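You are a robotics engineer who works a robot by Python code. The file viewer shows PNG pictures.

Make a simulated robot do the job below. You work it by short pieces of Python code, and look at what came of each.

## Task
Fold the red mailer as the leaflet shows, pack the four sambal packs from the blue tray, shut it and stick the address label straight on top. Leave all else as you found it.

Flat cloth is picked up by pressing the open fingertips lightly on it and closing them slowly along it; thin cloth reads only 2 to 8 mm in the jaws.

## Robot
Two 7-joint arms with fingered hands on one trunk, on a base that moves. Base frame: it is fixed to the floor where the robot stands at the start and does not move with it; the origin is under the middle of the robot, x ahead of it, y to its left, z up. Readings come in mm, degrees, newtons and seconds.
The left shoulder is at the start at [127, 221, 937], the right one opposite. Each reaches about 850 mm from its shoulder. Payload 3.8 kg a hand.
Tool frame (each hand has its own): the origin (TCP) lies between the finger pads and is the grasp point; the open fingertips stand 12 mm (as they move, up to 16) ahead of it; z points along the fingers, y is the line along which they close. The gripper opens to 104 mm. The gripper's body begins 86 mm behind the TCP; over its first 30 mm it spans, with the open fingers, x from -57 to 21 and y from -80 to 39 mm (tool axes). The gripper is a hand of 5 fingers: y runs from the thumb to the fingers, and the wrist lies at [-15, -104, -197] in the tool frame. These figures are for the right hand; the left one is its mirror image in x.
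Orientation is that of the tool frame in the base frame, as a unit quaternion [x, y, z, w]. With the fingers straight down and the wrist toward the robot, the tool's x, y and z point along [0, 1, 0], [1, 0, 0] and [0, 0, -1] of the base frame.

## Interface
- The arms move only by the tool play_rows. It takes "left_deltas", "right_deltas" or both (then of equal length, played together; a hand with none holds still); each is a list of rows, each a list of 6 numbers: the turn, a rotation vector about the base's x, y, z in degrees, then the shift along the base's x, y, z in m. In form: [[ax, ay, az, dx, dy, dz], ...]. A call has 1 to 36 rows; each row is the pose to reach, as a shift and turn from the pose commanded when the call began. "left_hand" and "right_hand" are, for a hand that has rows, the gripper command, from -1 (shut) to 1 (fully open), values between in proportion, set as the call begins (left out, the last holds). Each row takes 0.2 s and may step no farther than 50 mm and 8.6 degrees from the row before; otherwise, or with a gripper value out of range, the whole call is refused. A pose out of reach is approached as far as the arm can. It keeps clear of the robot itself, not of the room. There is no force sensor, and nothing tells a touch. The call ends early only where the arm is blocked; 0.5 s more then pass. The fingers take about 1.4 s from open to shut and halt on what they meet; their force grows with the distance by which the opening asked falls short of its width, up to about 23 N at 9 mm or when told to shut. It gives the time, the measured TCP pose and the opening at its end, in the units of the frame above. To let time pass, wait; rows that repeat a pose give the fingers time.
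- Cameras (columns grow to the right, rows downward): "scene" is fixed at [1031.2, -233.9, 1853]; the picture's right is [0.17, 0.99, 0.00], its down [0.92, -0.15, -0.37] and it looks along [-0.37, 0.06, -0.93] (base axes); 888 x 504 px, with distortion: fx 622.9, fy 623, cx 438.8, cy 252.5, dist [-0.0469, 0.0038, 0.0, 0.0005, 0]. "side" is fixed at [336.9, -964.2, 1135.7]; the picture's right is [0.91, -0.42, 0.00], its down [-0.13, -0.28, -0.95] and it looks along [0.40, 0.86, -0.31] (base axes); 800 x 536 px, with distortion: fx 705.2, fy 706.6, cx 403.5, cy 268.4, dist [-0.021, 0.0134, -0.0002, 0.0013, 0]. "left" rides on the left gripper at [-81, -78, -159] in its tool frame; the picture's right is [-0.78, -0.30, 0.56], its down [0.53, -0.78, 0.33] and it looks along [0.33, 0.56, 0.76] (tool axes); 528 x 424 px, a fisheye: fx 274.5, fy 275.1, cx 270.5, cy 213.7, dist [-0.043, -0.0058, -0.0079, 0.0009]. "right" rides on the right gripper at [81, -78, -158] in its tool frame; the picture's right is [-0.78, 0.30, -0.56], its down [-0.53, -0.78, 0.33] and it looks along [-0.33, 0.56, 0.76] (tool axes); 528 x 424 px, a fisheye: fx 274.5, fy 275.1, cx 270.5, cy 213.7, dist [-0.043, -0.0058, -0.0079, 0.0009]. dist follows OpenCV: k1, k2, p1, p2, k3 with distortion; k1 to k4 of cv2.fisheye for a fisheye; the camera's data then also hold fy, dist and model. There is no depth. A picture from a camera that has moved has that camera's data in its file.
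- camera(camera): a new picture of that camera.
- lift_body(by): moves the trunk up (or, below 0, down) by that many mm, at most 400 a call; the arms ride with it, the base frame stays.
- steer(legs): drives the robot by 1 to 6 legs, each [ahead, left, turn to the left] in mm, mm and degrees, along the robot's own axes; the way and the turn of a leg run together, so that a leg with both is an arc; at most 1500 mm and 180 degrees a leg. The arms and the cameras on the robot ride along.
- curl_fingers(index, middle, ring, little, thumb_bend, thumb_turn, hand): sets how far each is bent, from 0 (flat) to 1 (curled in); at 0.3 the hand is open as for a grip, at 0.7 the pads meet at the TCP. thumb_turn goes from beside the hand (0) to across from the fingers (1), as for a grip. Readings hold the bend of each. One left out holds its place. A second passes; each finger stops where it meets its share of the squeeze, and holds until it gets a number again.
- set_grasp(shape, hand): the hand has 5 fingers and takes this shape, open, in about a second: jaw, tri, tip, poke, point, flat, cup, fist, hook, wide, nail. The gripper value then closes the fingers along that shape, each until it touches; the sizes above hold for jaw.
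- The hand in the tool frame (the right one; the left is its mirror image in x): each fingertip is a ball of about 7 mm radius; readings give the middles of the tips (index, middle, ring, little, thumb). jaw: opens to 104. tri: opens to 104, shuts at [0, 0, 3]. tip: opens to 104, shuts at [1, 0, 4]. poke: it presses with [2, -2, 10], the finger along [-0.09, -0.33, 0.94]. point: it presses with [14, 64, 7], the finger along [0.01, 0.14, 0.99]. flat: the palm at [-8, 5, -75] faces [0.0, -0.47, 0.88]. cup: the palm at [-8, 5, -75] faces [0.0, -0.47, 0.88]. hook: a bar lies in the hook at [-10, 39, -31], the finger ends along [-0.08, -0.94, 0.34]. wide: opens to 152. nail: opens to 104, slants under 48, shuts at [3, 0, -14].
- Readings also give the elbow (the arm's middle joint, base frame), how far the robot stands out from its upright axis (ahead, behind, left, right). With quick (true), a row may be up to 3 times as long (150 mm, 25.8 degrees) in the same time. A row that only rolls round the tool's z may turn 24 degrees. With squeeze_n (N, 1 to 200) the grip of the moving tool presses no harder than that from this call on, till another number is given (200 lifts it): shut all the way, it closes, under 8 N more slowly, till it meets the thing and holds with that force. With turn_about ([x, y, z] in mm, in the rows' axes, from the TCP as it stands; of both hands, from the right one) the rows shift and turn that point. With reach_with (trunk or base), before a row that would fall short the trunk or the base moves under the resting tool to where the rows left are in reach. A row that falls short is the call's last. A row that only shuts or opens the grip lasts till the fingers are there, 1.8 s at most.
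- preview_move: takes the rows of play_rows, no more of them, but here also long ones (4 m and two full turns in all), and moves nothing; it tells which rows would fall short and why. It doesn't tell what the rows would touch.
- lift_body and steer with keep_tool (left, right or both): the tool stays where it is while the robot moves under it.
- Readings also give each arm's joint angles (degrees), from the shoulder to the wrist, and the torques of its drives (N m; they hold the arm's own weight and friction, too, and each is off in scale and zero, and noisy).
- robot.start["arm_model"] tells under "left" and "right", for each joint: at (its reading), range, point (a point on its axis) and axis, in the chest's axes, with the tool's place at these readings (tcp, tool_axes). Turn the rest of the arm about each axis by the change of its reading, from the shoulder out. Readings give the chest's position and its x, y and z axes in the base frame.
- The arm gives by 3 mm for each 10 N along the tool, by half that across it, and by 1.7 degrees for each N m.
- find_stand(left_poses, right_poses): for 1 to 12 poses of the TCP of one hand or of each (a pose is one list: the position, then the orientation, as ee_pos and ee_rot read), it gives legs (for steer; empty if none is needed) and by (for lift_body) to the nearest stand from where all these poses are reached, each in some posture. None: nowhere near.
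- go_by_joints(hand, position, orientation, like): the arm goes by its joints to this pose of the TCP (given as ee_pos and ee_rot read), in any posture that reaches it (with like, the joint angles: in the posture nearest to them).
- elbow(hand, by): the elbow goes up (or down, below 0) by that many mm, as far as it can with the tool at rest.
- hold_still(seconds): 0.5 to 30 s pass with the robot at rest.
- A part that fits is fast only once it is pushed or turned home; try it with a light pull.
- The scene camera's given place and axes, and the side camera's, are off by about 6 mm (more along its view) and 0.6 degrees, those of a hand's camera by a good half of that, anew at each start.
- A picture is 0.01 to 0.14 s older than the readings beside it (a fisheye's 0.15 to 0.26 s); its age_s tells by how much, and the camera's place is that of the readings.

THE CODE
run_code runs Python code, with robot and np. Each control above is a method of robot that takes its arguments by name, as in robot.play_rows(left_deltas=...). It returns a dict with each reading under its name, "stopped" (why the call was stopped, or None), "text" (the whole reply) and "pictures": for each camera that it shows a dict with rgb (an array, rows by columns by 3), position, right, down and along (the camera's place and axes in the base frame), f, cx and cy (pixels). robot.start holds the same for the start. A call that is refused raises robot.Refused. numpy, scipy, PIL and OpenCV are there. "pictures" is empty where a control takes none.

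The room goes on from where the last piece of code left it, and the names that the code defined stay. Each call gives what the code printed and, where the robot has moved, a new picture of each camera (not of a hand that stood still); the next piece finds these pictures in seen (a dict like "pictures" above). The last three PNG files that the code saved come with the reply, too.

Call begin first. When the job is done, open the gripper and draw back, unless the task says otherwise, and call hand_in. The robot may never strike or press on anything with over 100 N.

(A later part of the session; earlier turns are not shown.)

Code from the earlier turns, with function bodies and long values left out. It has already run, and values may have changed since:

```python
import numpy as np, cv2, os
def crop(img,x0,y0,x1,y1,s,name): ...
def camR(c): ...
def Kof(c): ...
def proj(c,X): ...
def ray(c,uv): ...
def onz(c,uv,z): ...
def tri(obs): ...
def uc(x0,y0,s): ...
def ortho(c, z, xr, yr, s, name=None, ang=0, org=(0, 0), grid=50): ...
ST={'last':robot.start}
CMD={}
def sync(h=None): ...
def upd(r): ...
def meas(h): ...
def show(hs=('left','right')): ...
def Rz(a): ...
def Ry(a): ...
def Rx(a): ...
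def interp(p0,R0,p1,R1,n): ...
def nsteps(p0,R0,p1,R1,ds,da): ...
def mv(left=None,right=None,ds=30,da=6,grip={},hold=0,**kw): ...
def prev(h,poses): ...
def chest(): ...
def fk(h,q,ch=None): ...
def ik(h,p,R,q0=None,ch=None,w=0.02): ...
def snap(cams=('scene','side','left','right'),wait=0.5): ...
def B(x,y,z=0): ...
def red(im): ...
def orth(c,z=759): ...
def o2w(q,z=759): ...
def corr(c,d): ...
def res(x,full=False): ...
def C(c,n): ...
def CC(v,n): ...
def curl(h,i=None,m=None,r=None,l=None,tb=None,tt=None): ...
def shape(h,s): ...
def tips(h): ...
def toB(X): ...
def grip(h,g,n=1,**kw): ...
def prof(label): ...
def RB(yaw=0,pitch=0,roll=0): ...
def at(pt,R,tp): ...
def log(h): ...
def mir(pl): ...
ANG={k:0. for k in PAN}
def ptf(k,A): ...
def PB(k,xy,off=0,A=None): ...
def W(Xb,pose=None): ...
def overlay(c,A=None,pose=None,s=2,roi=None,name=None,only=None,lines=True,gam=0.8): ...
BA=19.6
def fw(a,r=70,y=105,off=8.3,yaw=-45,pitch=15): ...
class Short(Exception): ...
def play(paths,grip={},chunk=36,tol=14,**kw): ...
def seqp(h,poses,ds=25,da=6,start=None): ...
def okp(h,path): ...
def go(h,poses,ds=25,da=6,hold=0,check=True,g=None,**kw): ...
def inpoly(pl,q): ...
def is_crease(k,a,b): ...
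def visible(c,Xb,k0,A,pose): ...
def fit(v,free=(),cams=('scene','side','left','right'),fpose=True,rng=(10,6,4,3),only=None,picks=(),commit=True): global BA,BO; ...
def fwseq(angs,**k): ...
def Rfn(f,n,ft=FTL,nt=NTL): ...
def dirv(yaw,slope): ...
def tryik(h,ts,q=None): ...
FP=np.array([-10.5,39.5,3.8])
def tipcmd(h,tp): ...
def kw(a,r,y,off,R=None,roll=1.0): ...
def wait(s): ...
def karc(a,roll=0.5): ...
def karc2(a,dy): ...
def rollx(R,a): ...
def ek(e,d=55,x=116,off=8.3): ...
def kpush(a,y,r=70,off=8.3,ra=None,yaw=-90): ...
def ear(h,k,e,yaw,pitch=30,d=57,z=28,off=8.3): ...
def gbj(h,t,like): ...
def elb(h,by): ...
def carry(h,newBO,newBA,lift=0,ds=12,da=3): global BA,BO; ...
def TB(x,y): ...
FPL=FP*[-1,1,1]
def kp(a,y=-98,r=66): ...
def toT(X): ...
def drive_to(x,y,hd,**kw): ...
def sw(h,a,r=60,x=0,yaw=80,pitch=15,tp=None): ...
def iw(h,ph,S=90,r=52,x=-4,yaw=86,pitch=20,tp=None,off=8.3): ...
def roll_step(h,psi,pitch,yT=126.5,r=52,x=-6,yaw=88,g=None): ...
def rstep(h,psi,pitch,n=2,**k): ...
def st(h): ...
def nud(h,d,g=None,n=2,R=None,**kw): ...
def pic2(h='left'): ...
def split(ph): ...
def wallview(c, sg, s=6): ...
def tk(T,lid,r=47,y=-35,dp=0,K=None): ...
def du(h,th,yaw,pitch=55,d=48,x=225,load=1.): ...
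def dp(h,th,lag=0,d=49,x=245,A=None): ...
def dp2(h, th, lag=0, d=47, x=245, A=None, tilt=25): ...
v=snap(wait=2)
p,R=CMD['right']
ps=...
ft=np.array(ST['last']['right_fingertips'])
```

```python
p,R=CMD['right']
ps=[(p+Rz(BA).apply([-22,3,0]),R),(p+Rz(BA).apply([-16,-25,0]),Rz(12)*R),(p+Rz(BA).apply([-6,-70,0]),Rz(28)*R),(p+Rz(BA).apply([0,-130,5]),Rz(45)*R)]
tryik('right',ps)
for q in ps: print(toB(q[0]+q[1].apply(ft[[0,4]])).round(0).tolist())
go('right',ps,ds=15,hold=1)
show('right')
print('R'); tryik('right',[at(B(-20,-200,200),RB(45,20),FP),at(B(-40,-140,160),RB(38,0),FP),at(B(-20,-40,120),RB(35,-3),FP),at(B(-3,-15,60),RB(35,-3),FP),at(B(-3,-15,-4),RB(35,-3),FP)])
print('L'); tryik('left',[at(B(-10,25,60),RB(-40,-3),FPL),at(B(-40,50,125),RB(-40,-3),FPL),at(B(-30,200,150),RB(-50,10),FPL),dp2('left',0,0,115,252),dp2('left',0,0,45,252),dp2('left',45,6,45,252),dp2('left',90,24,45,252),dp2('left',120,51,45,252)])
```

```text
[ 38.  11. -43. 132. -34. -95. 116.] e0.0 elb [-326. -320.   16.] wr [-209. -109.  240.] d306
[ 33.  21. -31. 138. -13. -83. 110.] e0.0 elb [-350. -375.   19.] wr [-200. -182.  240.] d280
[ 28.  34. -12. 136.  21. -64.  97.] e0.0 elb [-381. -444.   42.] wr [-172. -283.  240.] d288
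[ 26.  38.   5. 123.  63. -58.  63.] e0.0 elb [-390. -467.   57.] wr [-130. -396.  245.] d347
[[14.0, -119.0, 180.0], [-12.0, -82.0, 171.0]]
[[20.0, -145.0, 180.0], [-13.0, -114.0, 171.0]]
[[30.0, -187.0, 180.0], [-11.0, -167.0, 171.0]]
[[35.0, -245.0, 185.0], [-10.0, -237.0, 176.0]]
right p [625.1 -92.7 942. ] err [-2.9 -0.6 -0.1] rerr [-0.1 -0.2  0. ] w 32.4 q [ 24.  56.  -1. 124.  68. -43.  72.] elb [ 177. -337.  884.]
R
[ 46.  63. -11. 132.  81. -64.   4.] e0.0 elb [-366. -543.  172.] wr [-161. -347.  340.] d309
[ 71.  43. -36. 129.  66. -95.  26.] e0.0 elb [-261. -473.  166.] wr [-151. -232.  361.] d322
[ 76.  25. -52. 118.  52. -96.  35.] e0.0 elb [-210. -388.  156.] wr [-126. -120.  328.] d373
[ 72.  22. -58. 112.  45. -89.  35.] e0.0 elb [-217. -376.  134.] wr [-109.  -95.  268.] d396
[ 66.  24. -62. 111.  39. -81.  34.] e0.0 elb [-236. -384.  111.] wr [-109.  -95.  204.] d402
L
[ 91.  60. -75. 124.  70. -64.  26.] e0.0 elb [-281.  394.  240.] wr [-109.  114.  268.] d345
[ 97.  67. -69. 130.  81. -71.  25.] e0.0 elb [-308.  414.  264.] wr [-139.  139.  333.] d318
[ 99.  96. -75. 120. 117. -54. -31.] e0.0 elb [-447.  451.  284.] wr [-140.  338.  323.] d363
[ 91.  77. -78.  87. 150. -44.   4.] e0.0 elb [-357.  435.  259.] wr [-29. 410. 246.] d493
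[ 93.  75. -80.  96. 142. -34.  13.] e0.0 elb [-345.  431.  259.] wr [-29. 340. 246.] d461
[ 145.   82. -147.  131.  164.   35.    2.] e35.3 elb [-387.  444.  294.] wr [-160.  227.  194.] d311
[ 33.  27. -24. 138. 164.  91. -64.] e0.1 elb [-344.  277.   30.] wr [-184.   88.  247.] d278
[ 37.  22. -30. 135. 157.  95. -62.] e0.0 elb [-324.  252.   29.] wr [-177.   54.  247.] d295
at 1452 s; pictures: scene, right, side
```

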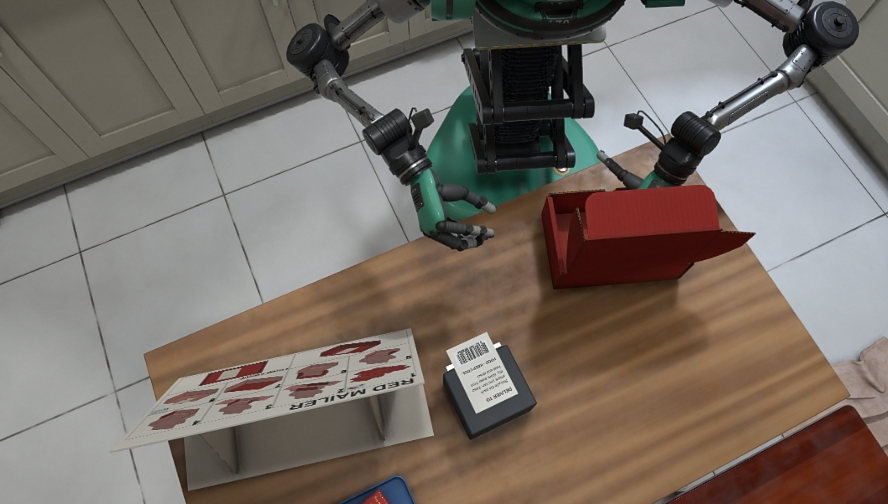

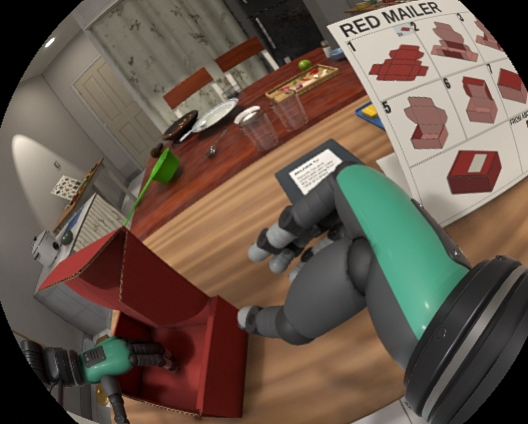

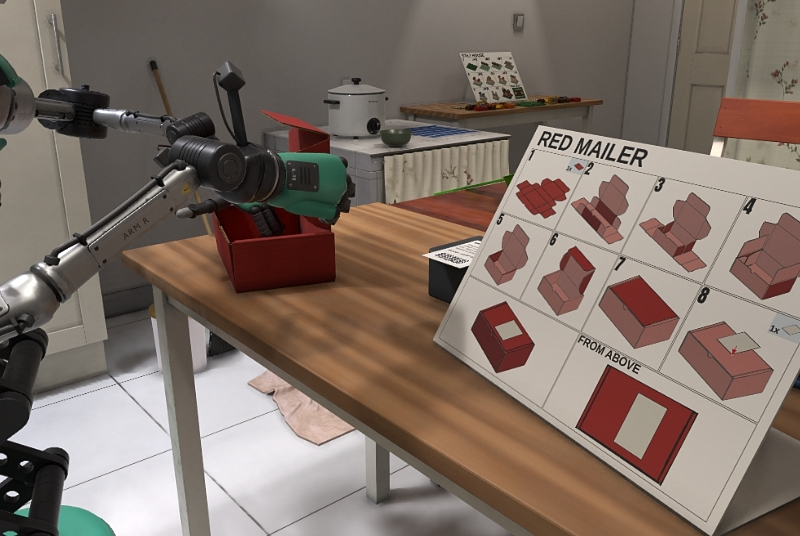

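```python
go('left',[at(B(-3,25,30),RB(-40,-3),FPL),at(B(-15,25,70),RB(-40,-3),FPL),at(B(-45,50,125),RB(-40,-3),FPL),at(B(-40,200,150),RB(-50,10),FPL)],ds=20,hold=1)
shape('left','jaw'); grip('left',-0.2,n=2)
curl('right',.45,.45,.45,.45,0,0)
go('right',[at(B(-10,-270,190),RB(45,20),FP)],hold=1)
show()
X,Y,H=ST['last']['robot x, y, heading']
d=Rz(H).apply([-10,100,0])
drive_to(X+d[0],Y+d[1],H)
show()
v=snap(); fit(v,[],rng=(16,12,8,5)); fit(v,['lid','T','dR','dL'])
print('R'); tryik('right',[at(B(-40,-140,160),RB(38,0),FP),at(B(-40,-40,120),RB(35,-3),FP),at(B(-3,-15,60),RB(35,-3),FP),at(B(-3,-15,-4),RB(35,-3),FP)])
print('L'); tryik('left',[dp2('left',0,0,125,252),dp2('left',0,0,45,252),dp2('left',45,6,45,252),dp2('left',90,24,45,252),dp2('left',120,51,45,252)],q=np.array([40,39,-9,110,76,-54,48.]))
```

```text
left p [561.2 386.5 909.8] err [-1.1 -1.   0.4] rerr [ 0.3 -0.1 -0.1] w 42.8 q [ 88.  99. -65. 123. 118. -52. -32.] elb [ 191.  642. 1058.]
right p [ 551.9 -125.5  944.1] err [-2.1  1.1  1.5] rerr [-0.1  0.1  0.1] w 147.3 q [ 27.  71.   7. 126.  95. -59. -11.] elb [ 166. -373.  953.]
[74.3, 235.9, -4.6]
left p [558.8 487.2 908.8] err [0. 0. 0.] rerr [0. 0. 0.] w 42.8 q [ 88.  99. -65. 123. 118. -52. -32.] elb [ 192.  742. 1059.]
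right p [552.7 -25.5 943.5] err [0. 0. 0.] rerr [0. 0. 0.] w 147.3 q [ 27.  71.   7. 126.  95. -59. -11.] elb [ 165. -273.  954.]
fit: d [-1.1  0.4] BO [618.4 159.7] BA -4.5 {} {} med 0.80
fit: d [ 0.2 -0.2] BO [618.6 159.4] BA -4.7 {'lid': -2.5, 'T': 77.1, 'dR': 94.7, 'dL': -0.7} {'lid': 0, 'T': 119, 'dR': 92, 'dL': 103} med 0.56
R
[ 58.  58. -19. 128.  77. -89.  13.] e0.0 elb [-335. -432.  175.] wr [-151. -232.  361.] d326
[ 66.  40. -38. 128.  59. -96.  28.] e0.0 elb [-269. -365.  145.] wr [-146. -120.  328.] d327
[ 63.  36. -45. 119.  51. -88.  24.] e0.0 elb [-267. -345.  124.] wr [-109.  -95.  268.] d365
[ 56.  38. -48. 118.  45. -79.  23.] e0.0 elb [-290. -352.  104.] wr [-109.  -95.  204.] d372
L
[ 46.  41.  -5.  95.  89. -65.  35.] e0.0 elb [-322.  442.   98.] wr [-29. 420. 246.] d463
[ 48.  35. -12. 101.  78. -60.  45.] e0.0 elb [-307.  417.   87.] wr [-29. 340. 246.] d441
[ 31.  17. -13. 132.   9. -73.  89.] e0.0 elb [-358.  331.   13.] wr [-156.  219.  248.] d308
[ 36.   4. -35. 128. -36. -92. 109.] e0.0 elb [-337.  256.   10.] wr [-183.   88.  248.] d325
[ 39.  -0. -38. 123. -42. -94. 112.] e0.0 elb [-326.  235.   17.] wr [-176.   54.  248.] d349
at 1467 s; pictures: scene, right, left, side
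```

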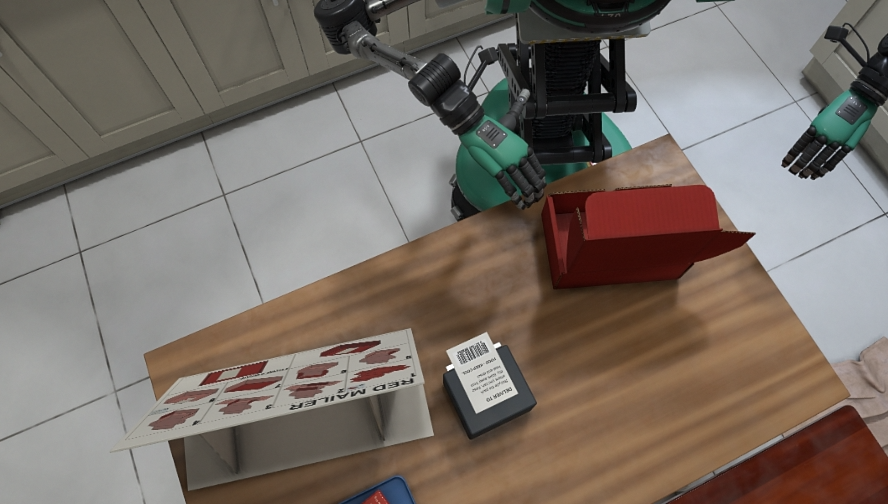

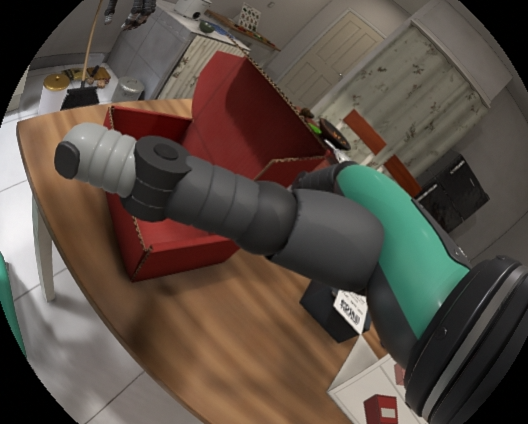

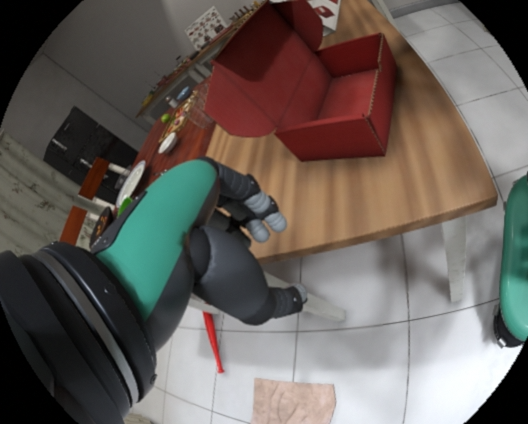

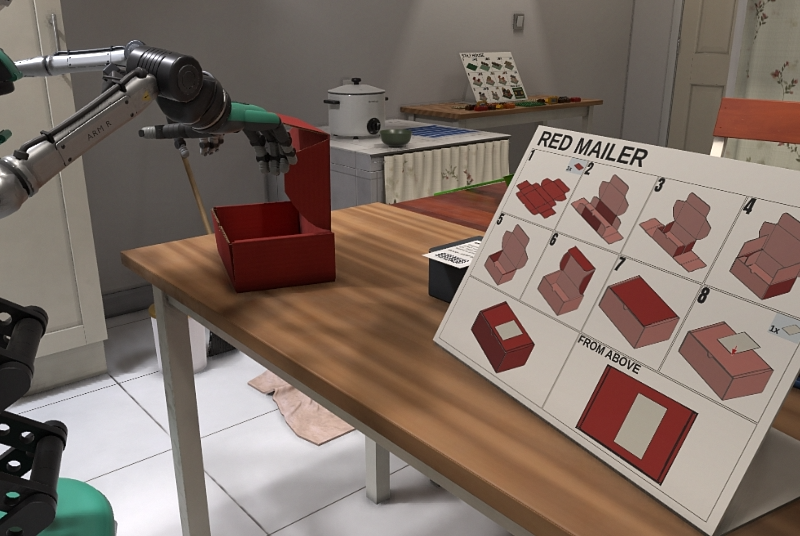

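```python
t=dp2('left',0,0,240,252)
q,e=ik('left',*t,q0=np.array([42,41,-5,95,89,-65,35.])); print(q,e)
gbj('left',t,q)
go('right',[at(B(-65,-150,170),RB(40,5),FP),at(B(-62,-40,135),RB(38,-3),FP),at(B(-45,-15,110),RB(38,-3),FP),at(B(-12,-15,65),RB(38,-3),FP),at(B(-3,-15,20),RB(38,-3),FP)],ds=20)
go('right',[at(B(-3,-15,-4),RB(38,-3),FP)],ds=8,hold=2); log('right')
v=snap(); fit(v,[],rng=(16,12,8,5)); fit(v,['lid','T','dR','dL'])
go('left',[dp2('left',1,0,95,252)],hold=2)
show('left')
v=snap()
overlay(CC(v,'left'),s=2,name='a.png',only=['lid','dL','T'])
overlay(CC(v,'scene'),s=3,roi=(450,50,888,330),name='b.png',only=['lid','dR','T','dL'])
```

```text
[ 48.5  45.4   2.4  79.3  97.9 -74.9  20.9] 0.007581012501109062
left p [721.8 501.8 937.3] err [ 0.1 -0.1 -0.7] rerr [-0.1 -0.3  0.2] w 42.9 q [ 53.  62. -20.  79. 120. -60.  15.] elb [312. 695. 939.]
cmd [-40.4 -30.9   1.9] err [-1.1 -0.1 10.5] tipz [  7.9   8.4  12.2  24.9 102.6] ft [  6.2  39.2   3.8 -10.7  37.7   3.4 106.8 -46.  -89.9] tq [ 3.2  6.4 -0.6 -0.9  0.1 -1.1 -0.2]
fit: d [ 0.6 -0.4] BO [619.2 159. ] BA -4.6 {} {} med 0.87
fit: d [-0.4  0.6] BO [618.9 159.7] BA -5.0 {'lid': -2.8, 'T': 74.4, 'dR': 93.4, 'dL': 0.9} {'lid': 0, 'T': 146, 'dR': 87, 'dL': 74} med 0.55
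left p [711.4 357.4 937.8] err [ 1.2  0.3 -0.2] rerr [ 0.1 -0.4 -0. ] w 42.9 q [ 57.  58. -31.  98. 103. -44.  38.] elb [330. 676. 929.]
at 1478 s; pictures: scene, right, left, side, a.png, b.png
```

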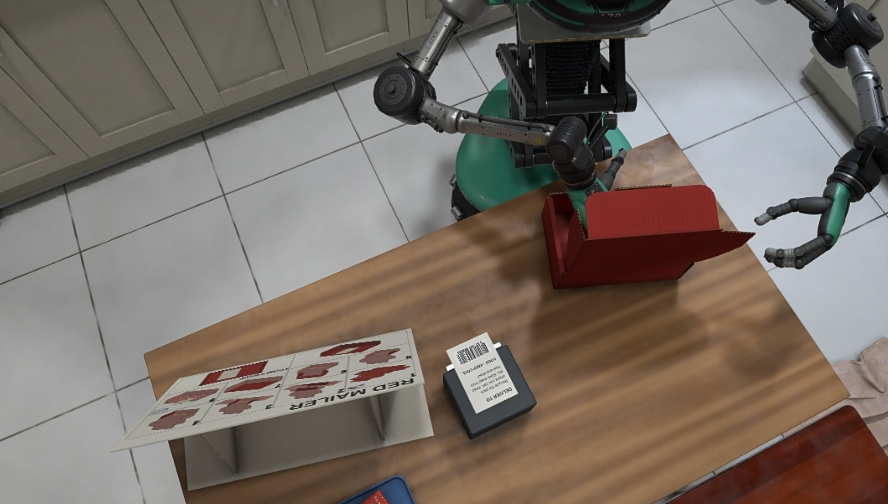

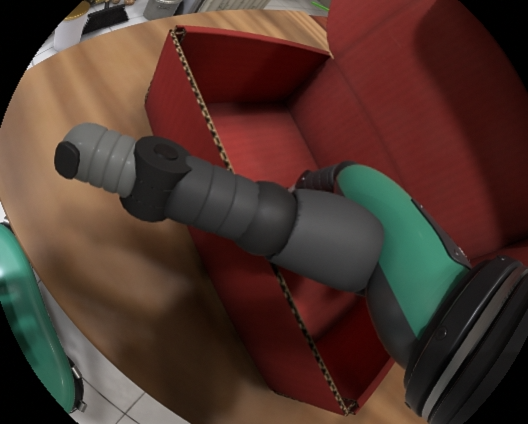

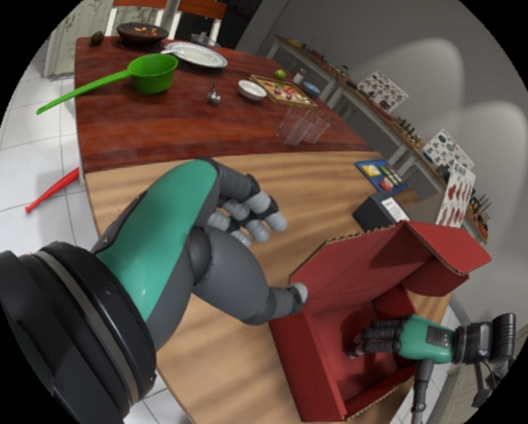

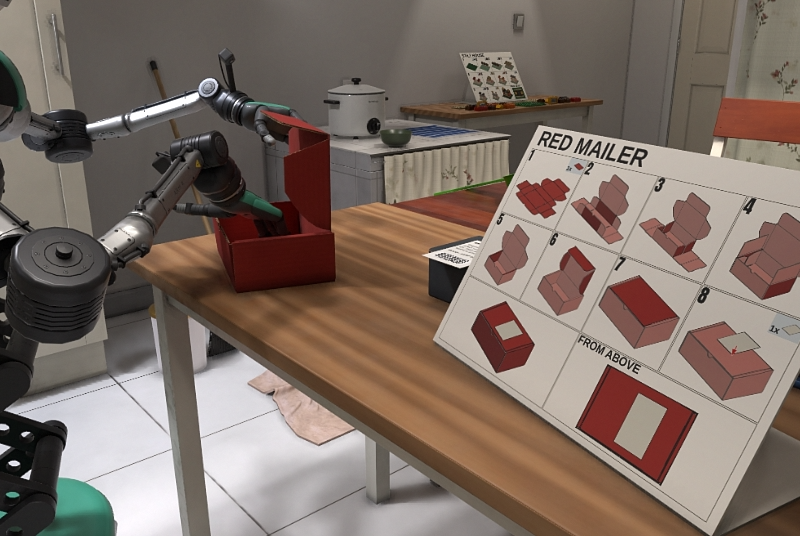

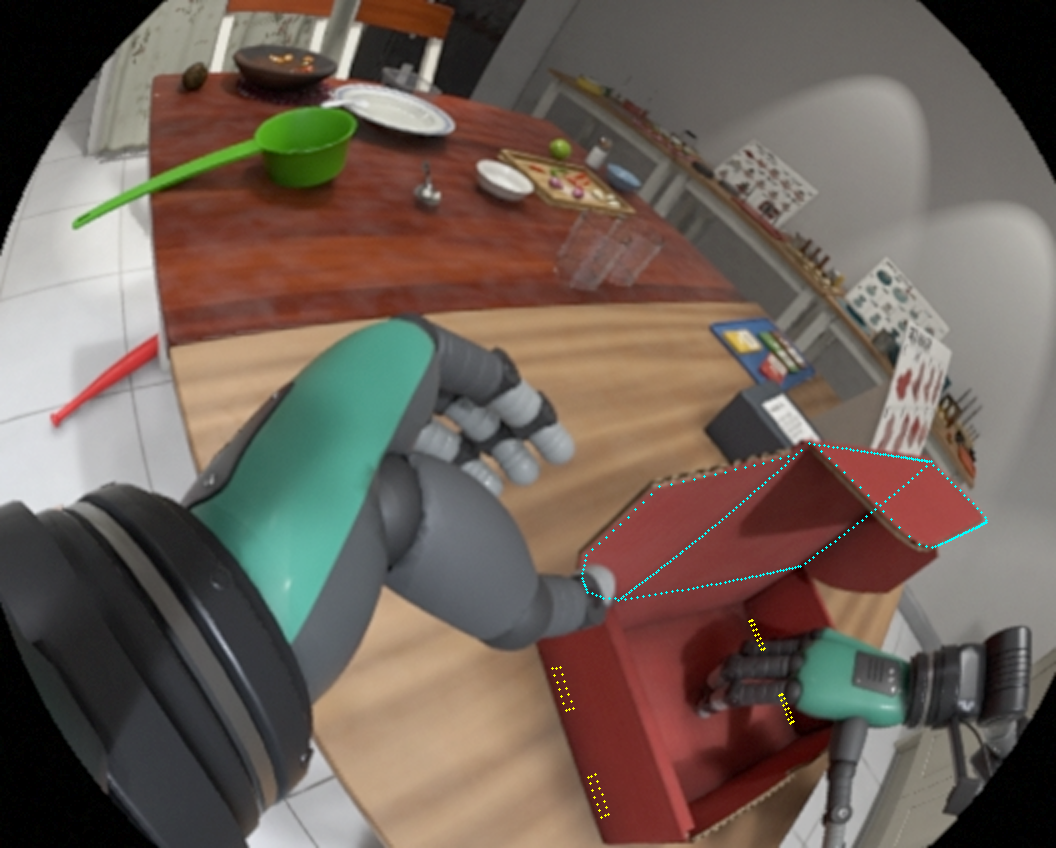

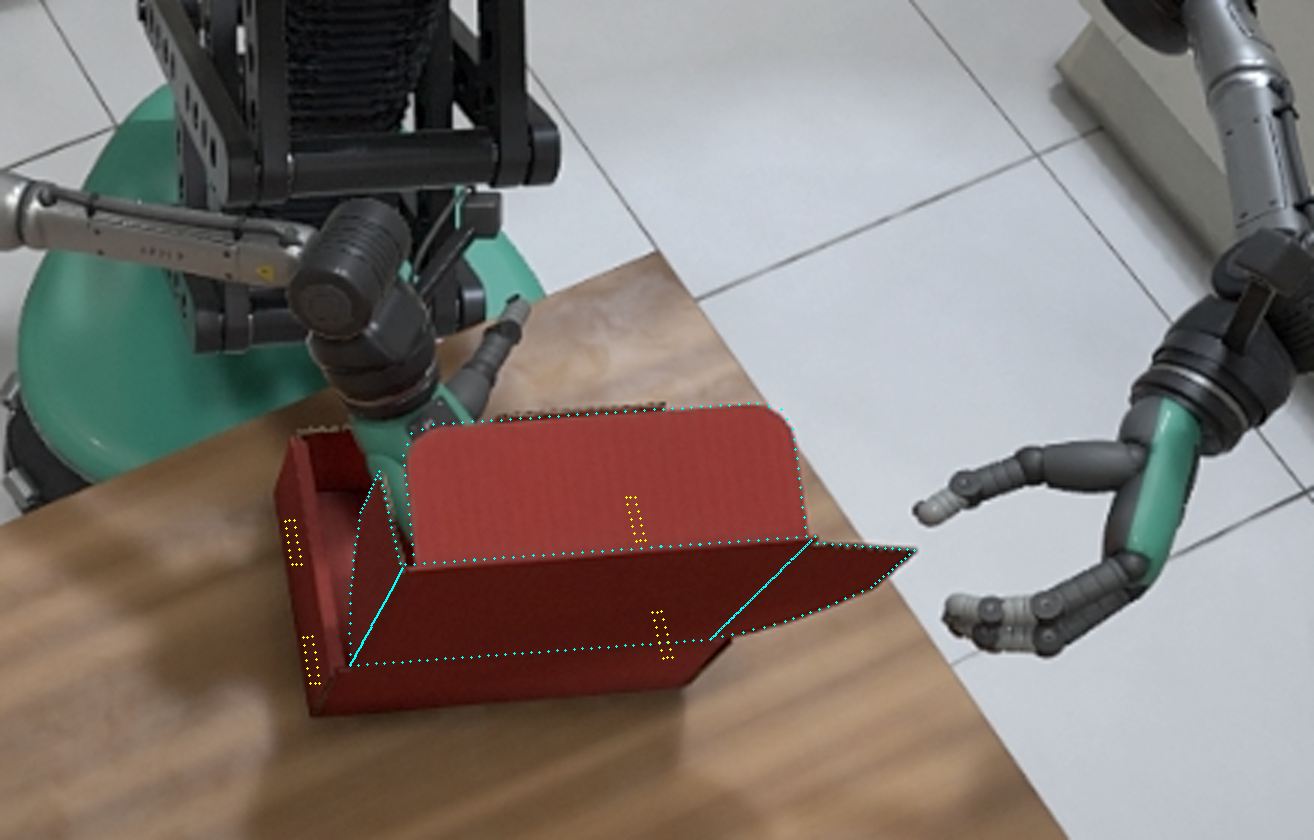

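```python
elb('left',-85)
go('left',[dp2('left',1,0,95,252),dp2('left',1,0,45,252)],ds=15,hold=1)
grip('left',-1,n=3); wait(.5); st('left')
go('left',[dp2('left',th,lag,45,252) for th,lag in [(12,0),(25,0),(35,3),(45,6)]],ds=10,da=4,hold=1)
st('left'); print(ST['last']['left_joint angles'])
go('left',[dp2('left',th,lag,45,252) for th,lag in [(55,9),(65,13),(75,17),(90,24)]],ds=10,da=4,hold=2)
st('left'); print(ST['last']['left_joint angles'])
v=snap(); ANG['dL']=85
fit(v,['lid','T','dR','dL'],rng=(16,10,6,4,3))
overlay(CC(v,'left'),s=2,name='a.png',only=['lid','dL','T'])
overlay(CC(v,'scene'),s=3,roi=(450,50,888,330),name='b.png',only=['lid','dR','T','dL'])
```

```text
left p [709.  356.1 937.9] err [-1.2 -1.  -0.1] rerr [ 0.  -0.1  0.1] w 42.9 q [ 46.  34.  -3.  98.  80. -67.  39.] elb [340. 599. 844.]
w 0.0 tips [145.8 179.4 153.4 163.5 165.2 149.1 150.2 174.6] err [-0.9 -1.8 -0.8]
w 0.0 tips [137.  178.9 143.7 163.1 153.1 148.8 133.5 174.2] err [-0.5  0.6 -1.7]
[32.9, 22.8, -14.8, 131.4, 11.5, -71.4, 94.2]
w 0.0 tips [111.7 180.4 113.3 165.4 115.2 152.4 102.5 176.8] err [0.1 3.2 0.4]
[40.6, 10.2, -37.3, 128.4, -31.3, -95.6, 115.3]
fit: d [-4.8 -2.8] BO [613.9 157.3] BA -4.8 {'lid': -3.3, 'T': 76.8, 'dR': 90.2, 'dL': 86.4} {'lid': 0, 'T': 103, 'dR': 63, 'dL': 45} med 0.94
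at 1491 s; pictures: scene, left, side, a.png, b.png
```

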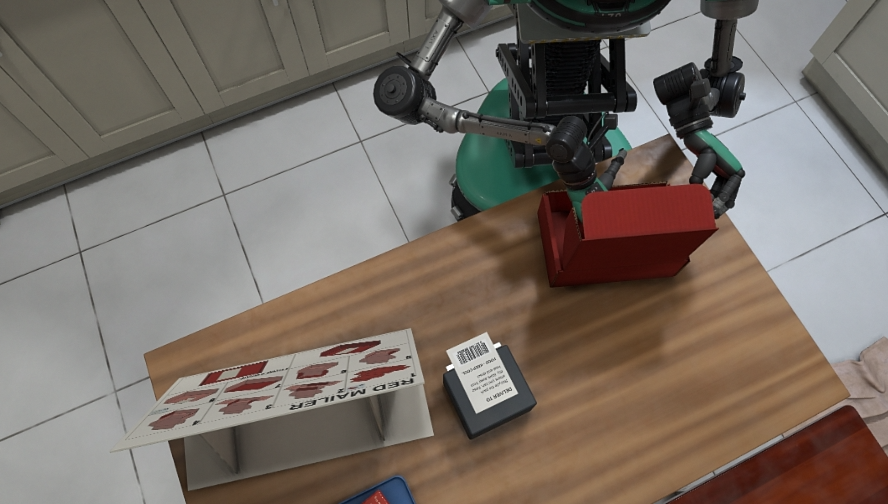

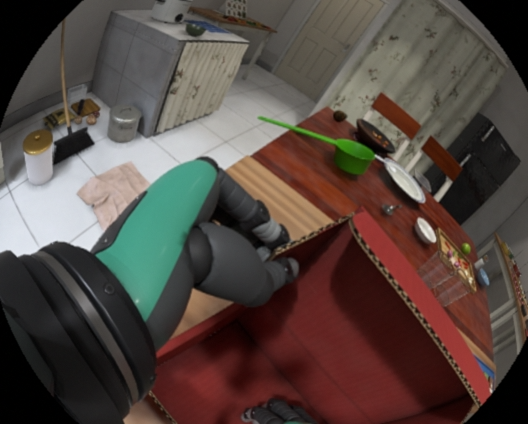

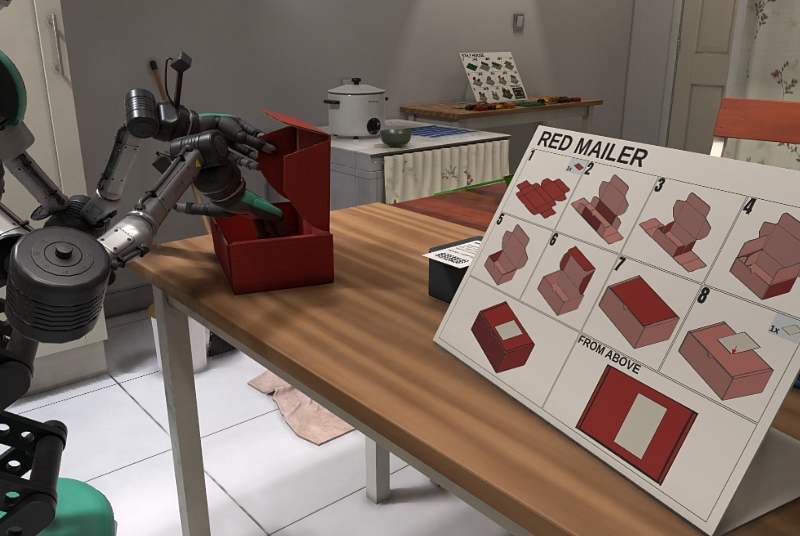

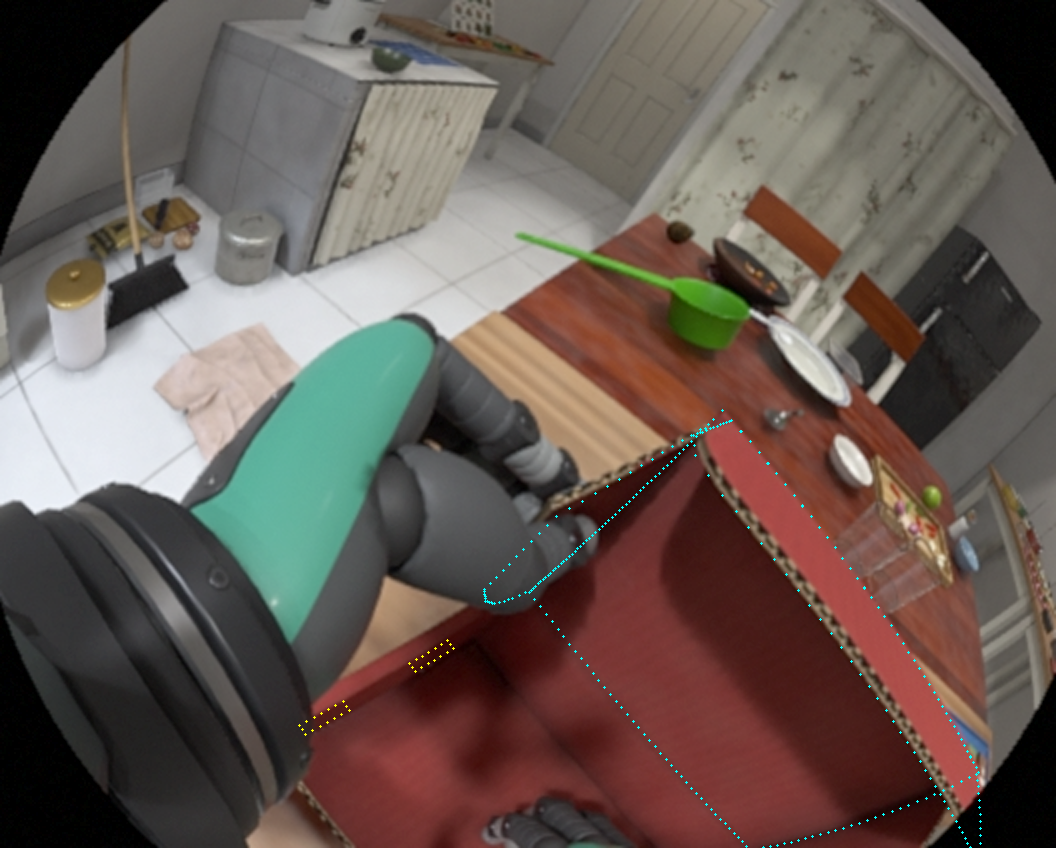

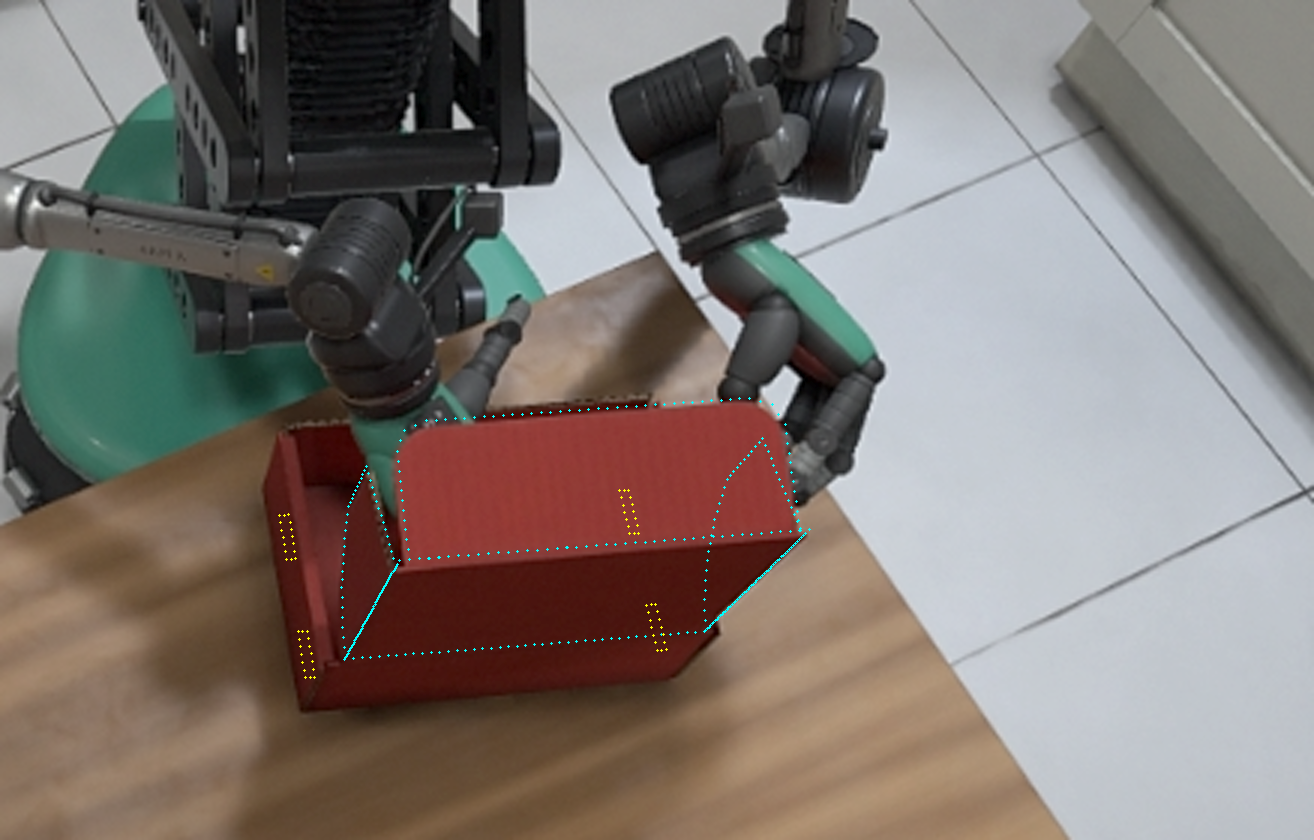

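```python
curl('left',tb=0.56); st('left')
v=snap(); fit(v,[],rng=(16,12,8,5)); fit(v,['lid','T','dR','dL'])
print(toB(CMD['left'][0]),toB(dp2('left',90,24,45,252)[0]))
ps=[dp2('left',th,lag,45,252) for th,lag in [(100,33),(108,41),(116,47)]]
go('left',ps,ds=8,da=4,hold=2)
st('left'); print(ST['last']['left_joint angles'])
v=snap(); ANG['dL']=115
fit(v,['lid','T','dL'],rng=(16,10,6,4,3))
overlay(CC(v,'left'),s=2,name='a.png',only=['lid','dL','T'])
overlay(CC(v,'scene'),s=3,roi=(450,50,888,330),name='b.png',only=['lid','dR','T','dL'])
```

```text
w 15.8 tips [112.7 180.6 114.  165.1 115.7 152.8  88.2 174.8] err [-0.2  0.8  0.7]
fit: d [-0.7 -4.2] BO [612.8 153.2] BA -5.1 {} {} med 1.11
fit: d [-0.  -1.3] BO [612.7 152. ] BA -4.8 {'lid': -3.2, 'T': 76.2, 'dR': 93.9, 'dL': 84.9} {'lid': 0, 'T': 115, 'dR': 63, 'dL': 48} med 0.88
[ 33.8 116.2 176.2] [ 28.5 108.1 176.5]
w 18.2 tips [ 92.6 180.7  91.4 165.2  92.3 152.9  66.2 178. ] err [0.4 0.6 0.5]
[43.4, 4.6, -42.1, 123.3, -37.5, -99.4, 117.1]
fit: d [ 1.3 -0.7] BO [613.9 151.2] BA -5.1 {'lid': -2.6, 'T': 77.1, 'dL': 121.2} {'lid': 0, 'T': 100, 'dL': 46} med 0.64
at 1495 s; pictures: scene, left, side, a.png, b.png
```

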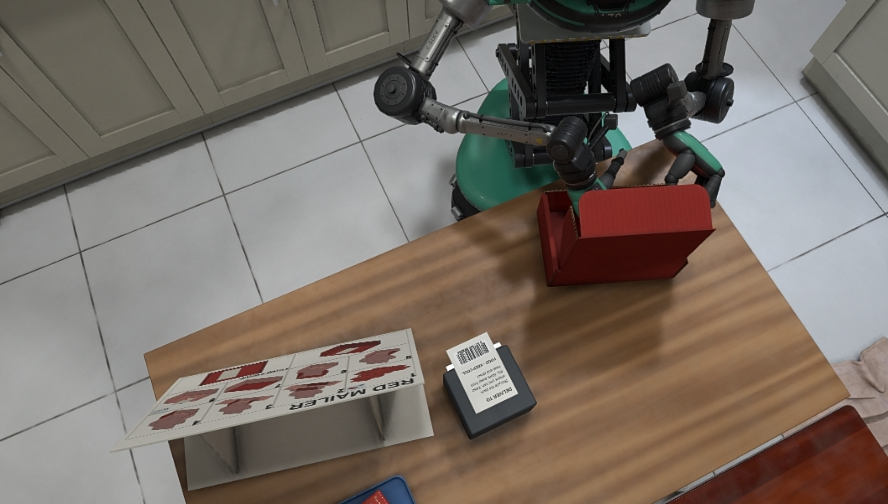

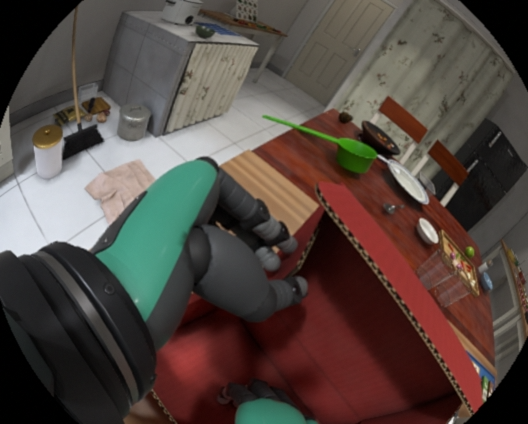

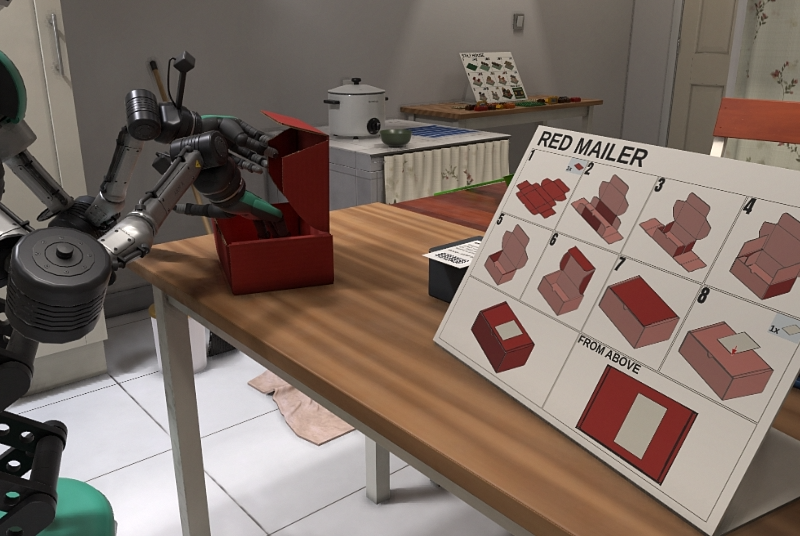

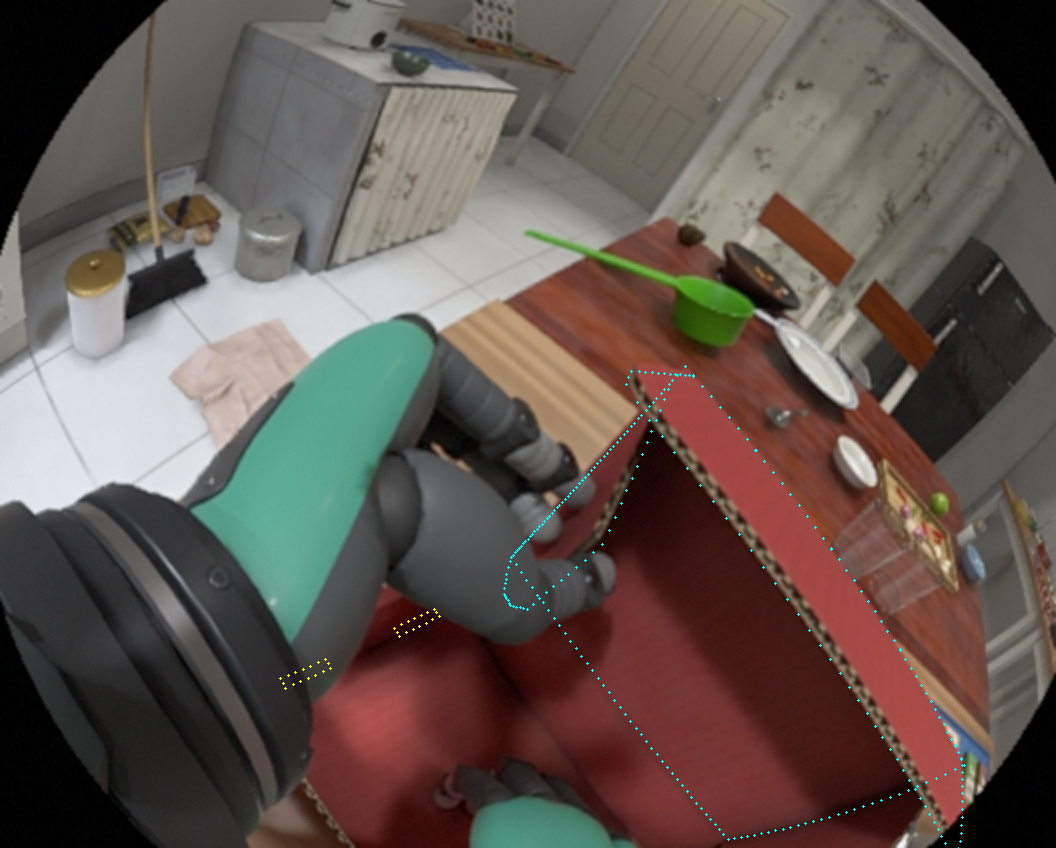

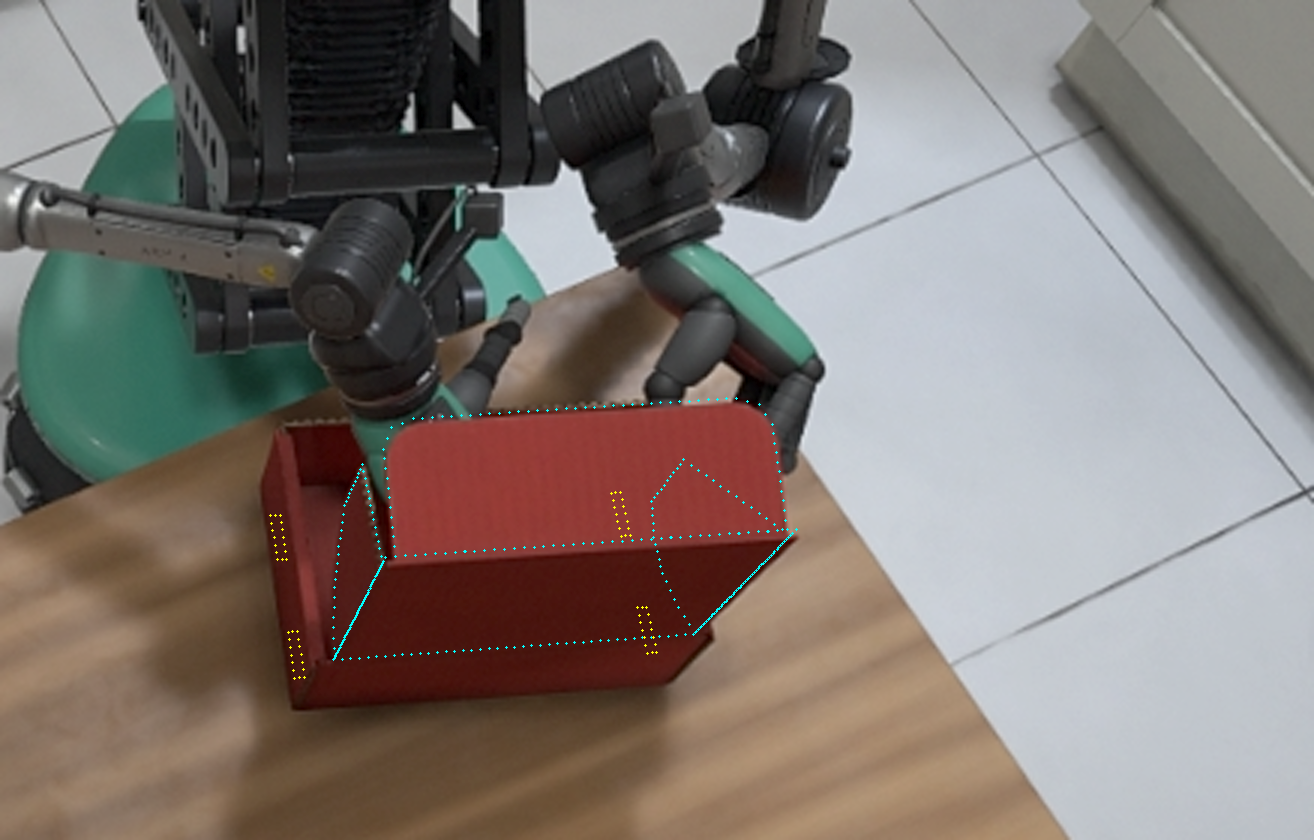

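```python
curl('left',tb=0.45); wait(4)
ps=[dp2('left',th,lag,45,252) for th,lag in [(108,41),(100,33),(88,22),(75,12)]]
go('left',ps,ds=8,da=4,hold=2)
st('left')
v=snap(wait=2); ANG['dL']=94
fit(v,['lid','T','dL','dR'],rng=(16,10,6,4,3))
overlay(CC(v,'left'),s=2,name='a.png',only=['lid','dL','T'])
print(toB(tips('left')).round(0), PB('dL',(250,175)))
```

```text
w 28.8 tips [119.8 180.6 120.8 165.8 123.6 152.5  81.6 175.3] err [ 0.3 -1.1  0.6]
fit: d [ 1.1 -2.4] BO [614.7 148.8] BA -6.0 {'lid': -2.2, 'T': 77.0, 'dL': 91.1, 'dR': 100.7} {'lid': 0, 'T': 124, 'dL': 52, 'dR': 53} med 0.74
[[ 34. 123. 181.]
 [ 26. 124. 166.]
 [ 14. 126. 152.]
 [  1. 136. 142.]
 [ 12.  84. 175.]] [  6.3 105.6 172.5]
at 1504 s; pictures: scene, right, left, side, a.png
```

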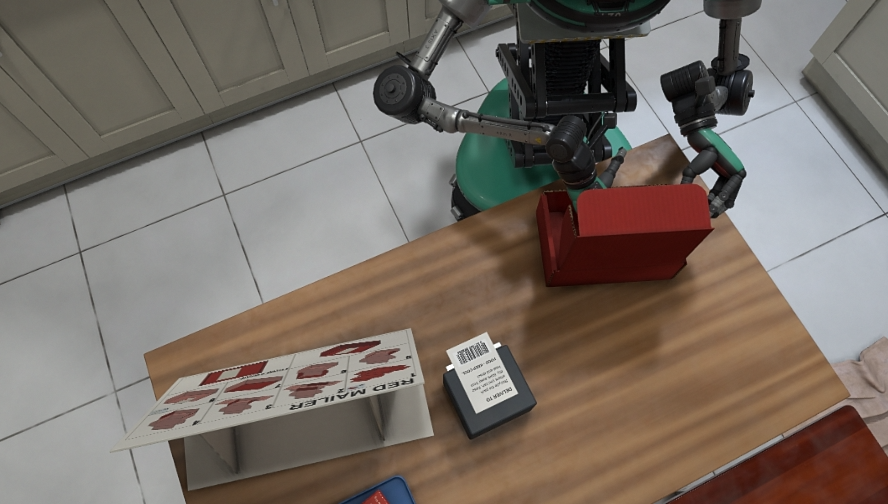

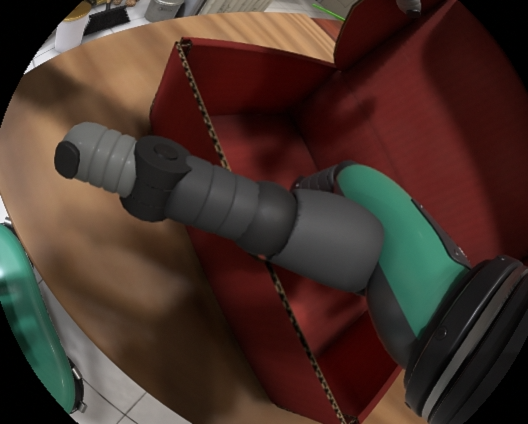

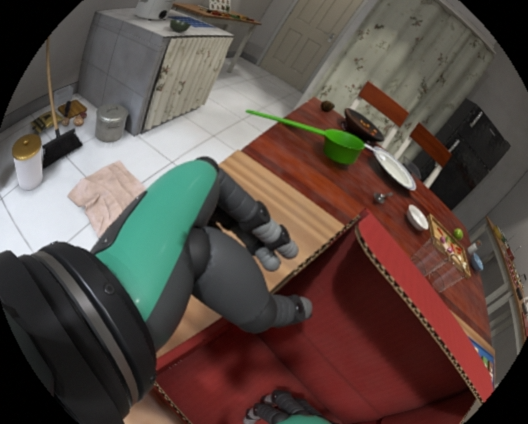

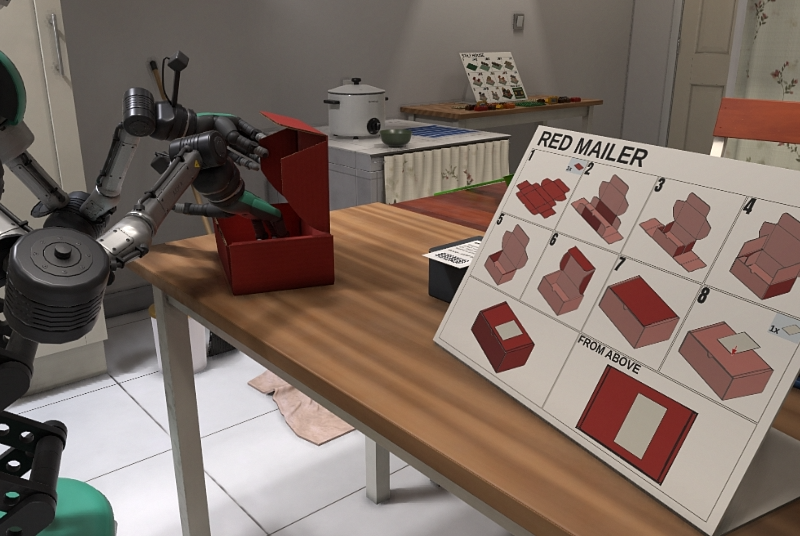

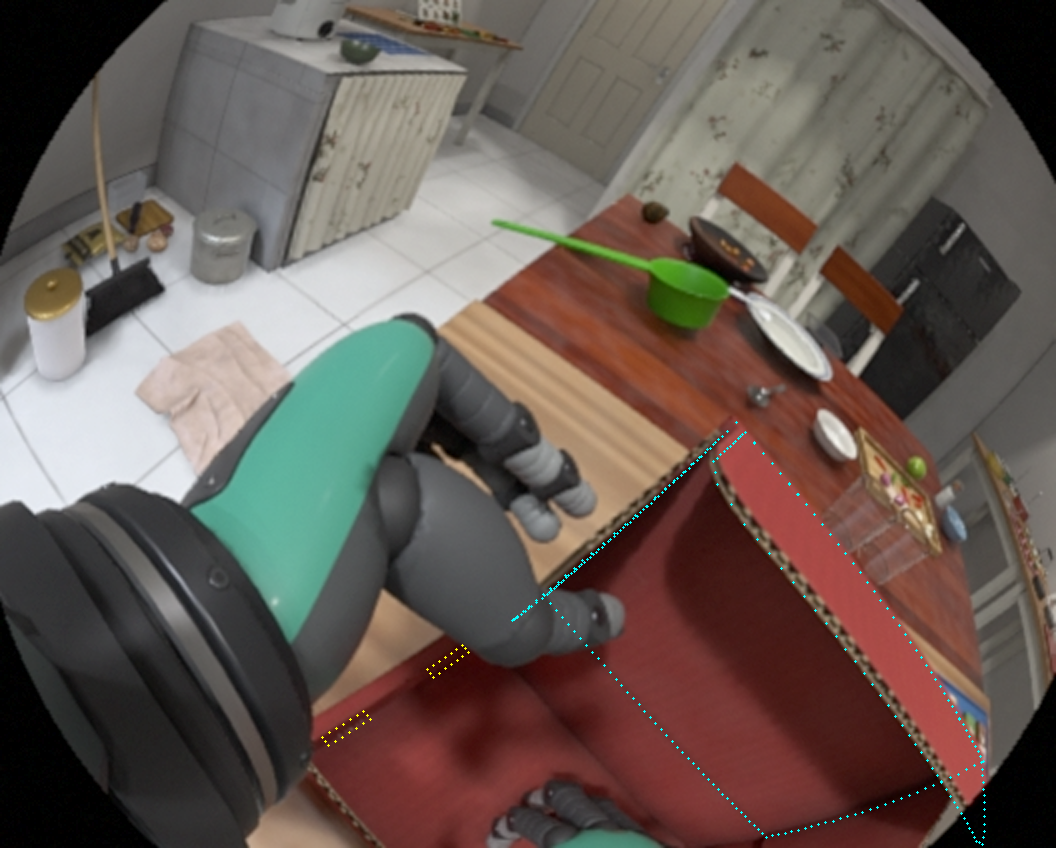

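```python
p,R=CMD['left']
ps=[(p+Rz(BA).apply([-28,-3,0]),R),(p+Rz(BA).apply([-22,25,0]),Rz(-12)*R),(p+Rz(BA).apply([-10,70,0]),Rz(-28)*R),(p+Rz(BA).apply([0,130,5]),Rz(-45)*R)]
tryik('left',ps)
go('left',ps,ds=15,hold=1)
v=snap(); ANG['dR']=94; fit(v,[],rng=(16,12,8,5)); fit(v,['lid','T','dL','dR','F','K'])
overlay(CC(v,'left'),s=2,name='a.png',only=['lid','dL','T','dR','SL','F'])
overlay(CC(v,'scene'),s=4,roi=(500,130,780,310),name='b.png',only=['lid','dR','T','dL','K','F'])
overlay(CC(v,'side'),s=4,roi=(180,90,380,310),name='c.png',only=['lid','dR','T','dL','K','F','SR'])
log('right')
```

```text
[ 38.  14. -39. 135. -28. -97. 115.] e0.0 elb [-335.  311.   20.] wr [-213.  107.  248.] d293
[ 33.  24. -25. 140.  -7. -84. 109.] e0.0 elb [-363.  361.   23.] wr [-205.  179.  248.] d272
[ 26.  34.  -6. 135.  27. -66.  92.] e0.0 elb [-395.  415.   42.] wr [-176.  281.  248.] d292
[ 28.  36.   9. 120.  64. -64.  59.] e0.0 elb [-391.  430.   53.] wr [-132.  393.  253.] d362
fit: d [0.7 0. ] BO [615.4 148.7] BA -6.1 {} {} med 0.95
fit: d [-2.2 -0.4] BO [613.2 148.6] BA -6.2 {'lid': -3.4, 'T': 75.5, 'dL': 92.9, 'dR': 100.6, 'F': 89.2, 'K': 92.0} {'lid': 0, 'T': 150, 'dL': 68, 'dR': 87, 'F': 91, 'K': 0} med 0.58
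cmd [-35.3 -20.6   1.9] err [-2.3  2.3 12.6] tipz [  9.7  10.   14.7  27.5 104.1] ft [  5.7  29.4   4.5 -10.   45.    4.2 106.8 -46.  -89.9] tq [ 4.   9.5  0.2 -1.8 -0.1 -2.3 -0.1]
at 1508 s; pictures: scene, left, side, a.png, b.png, c.png
```

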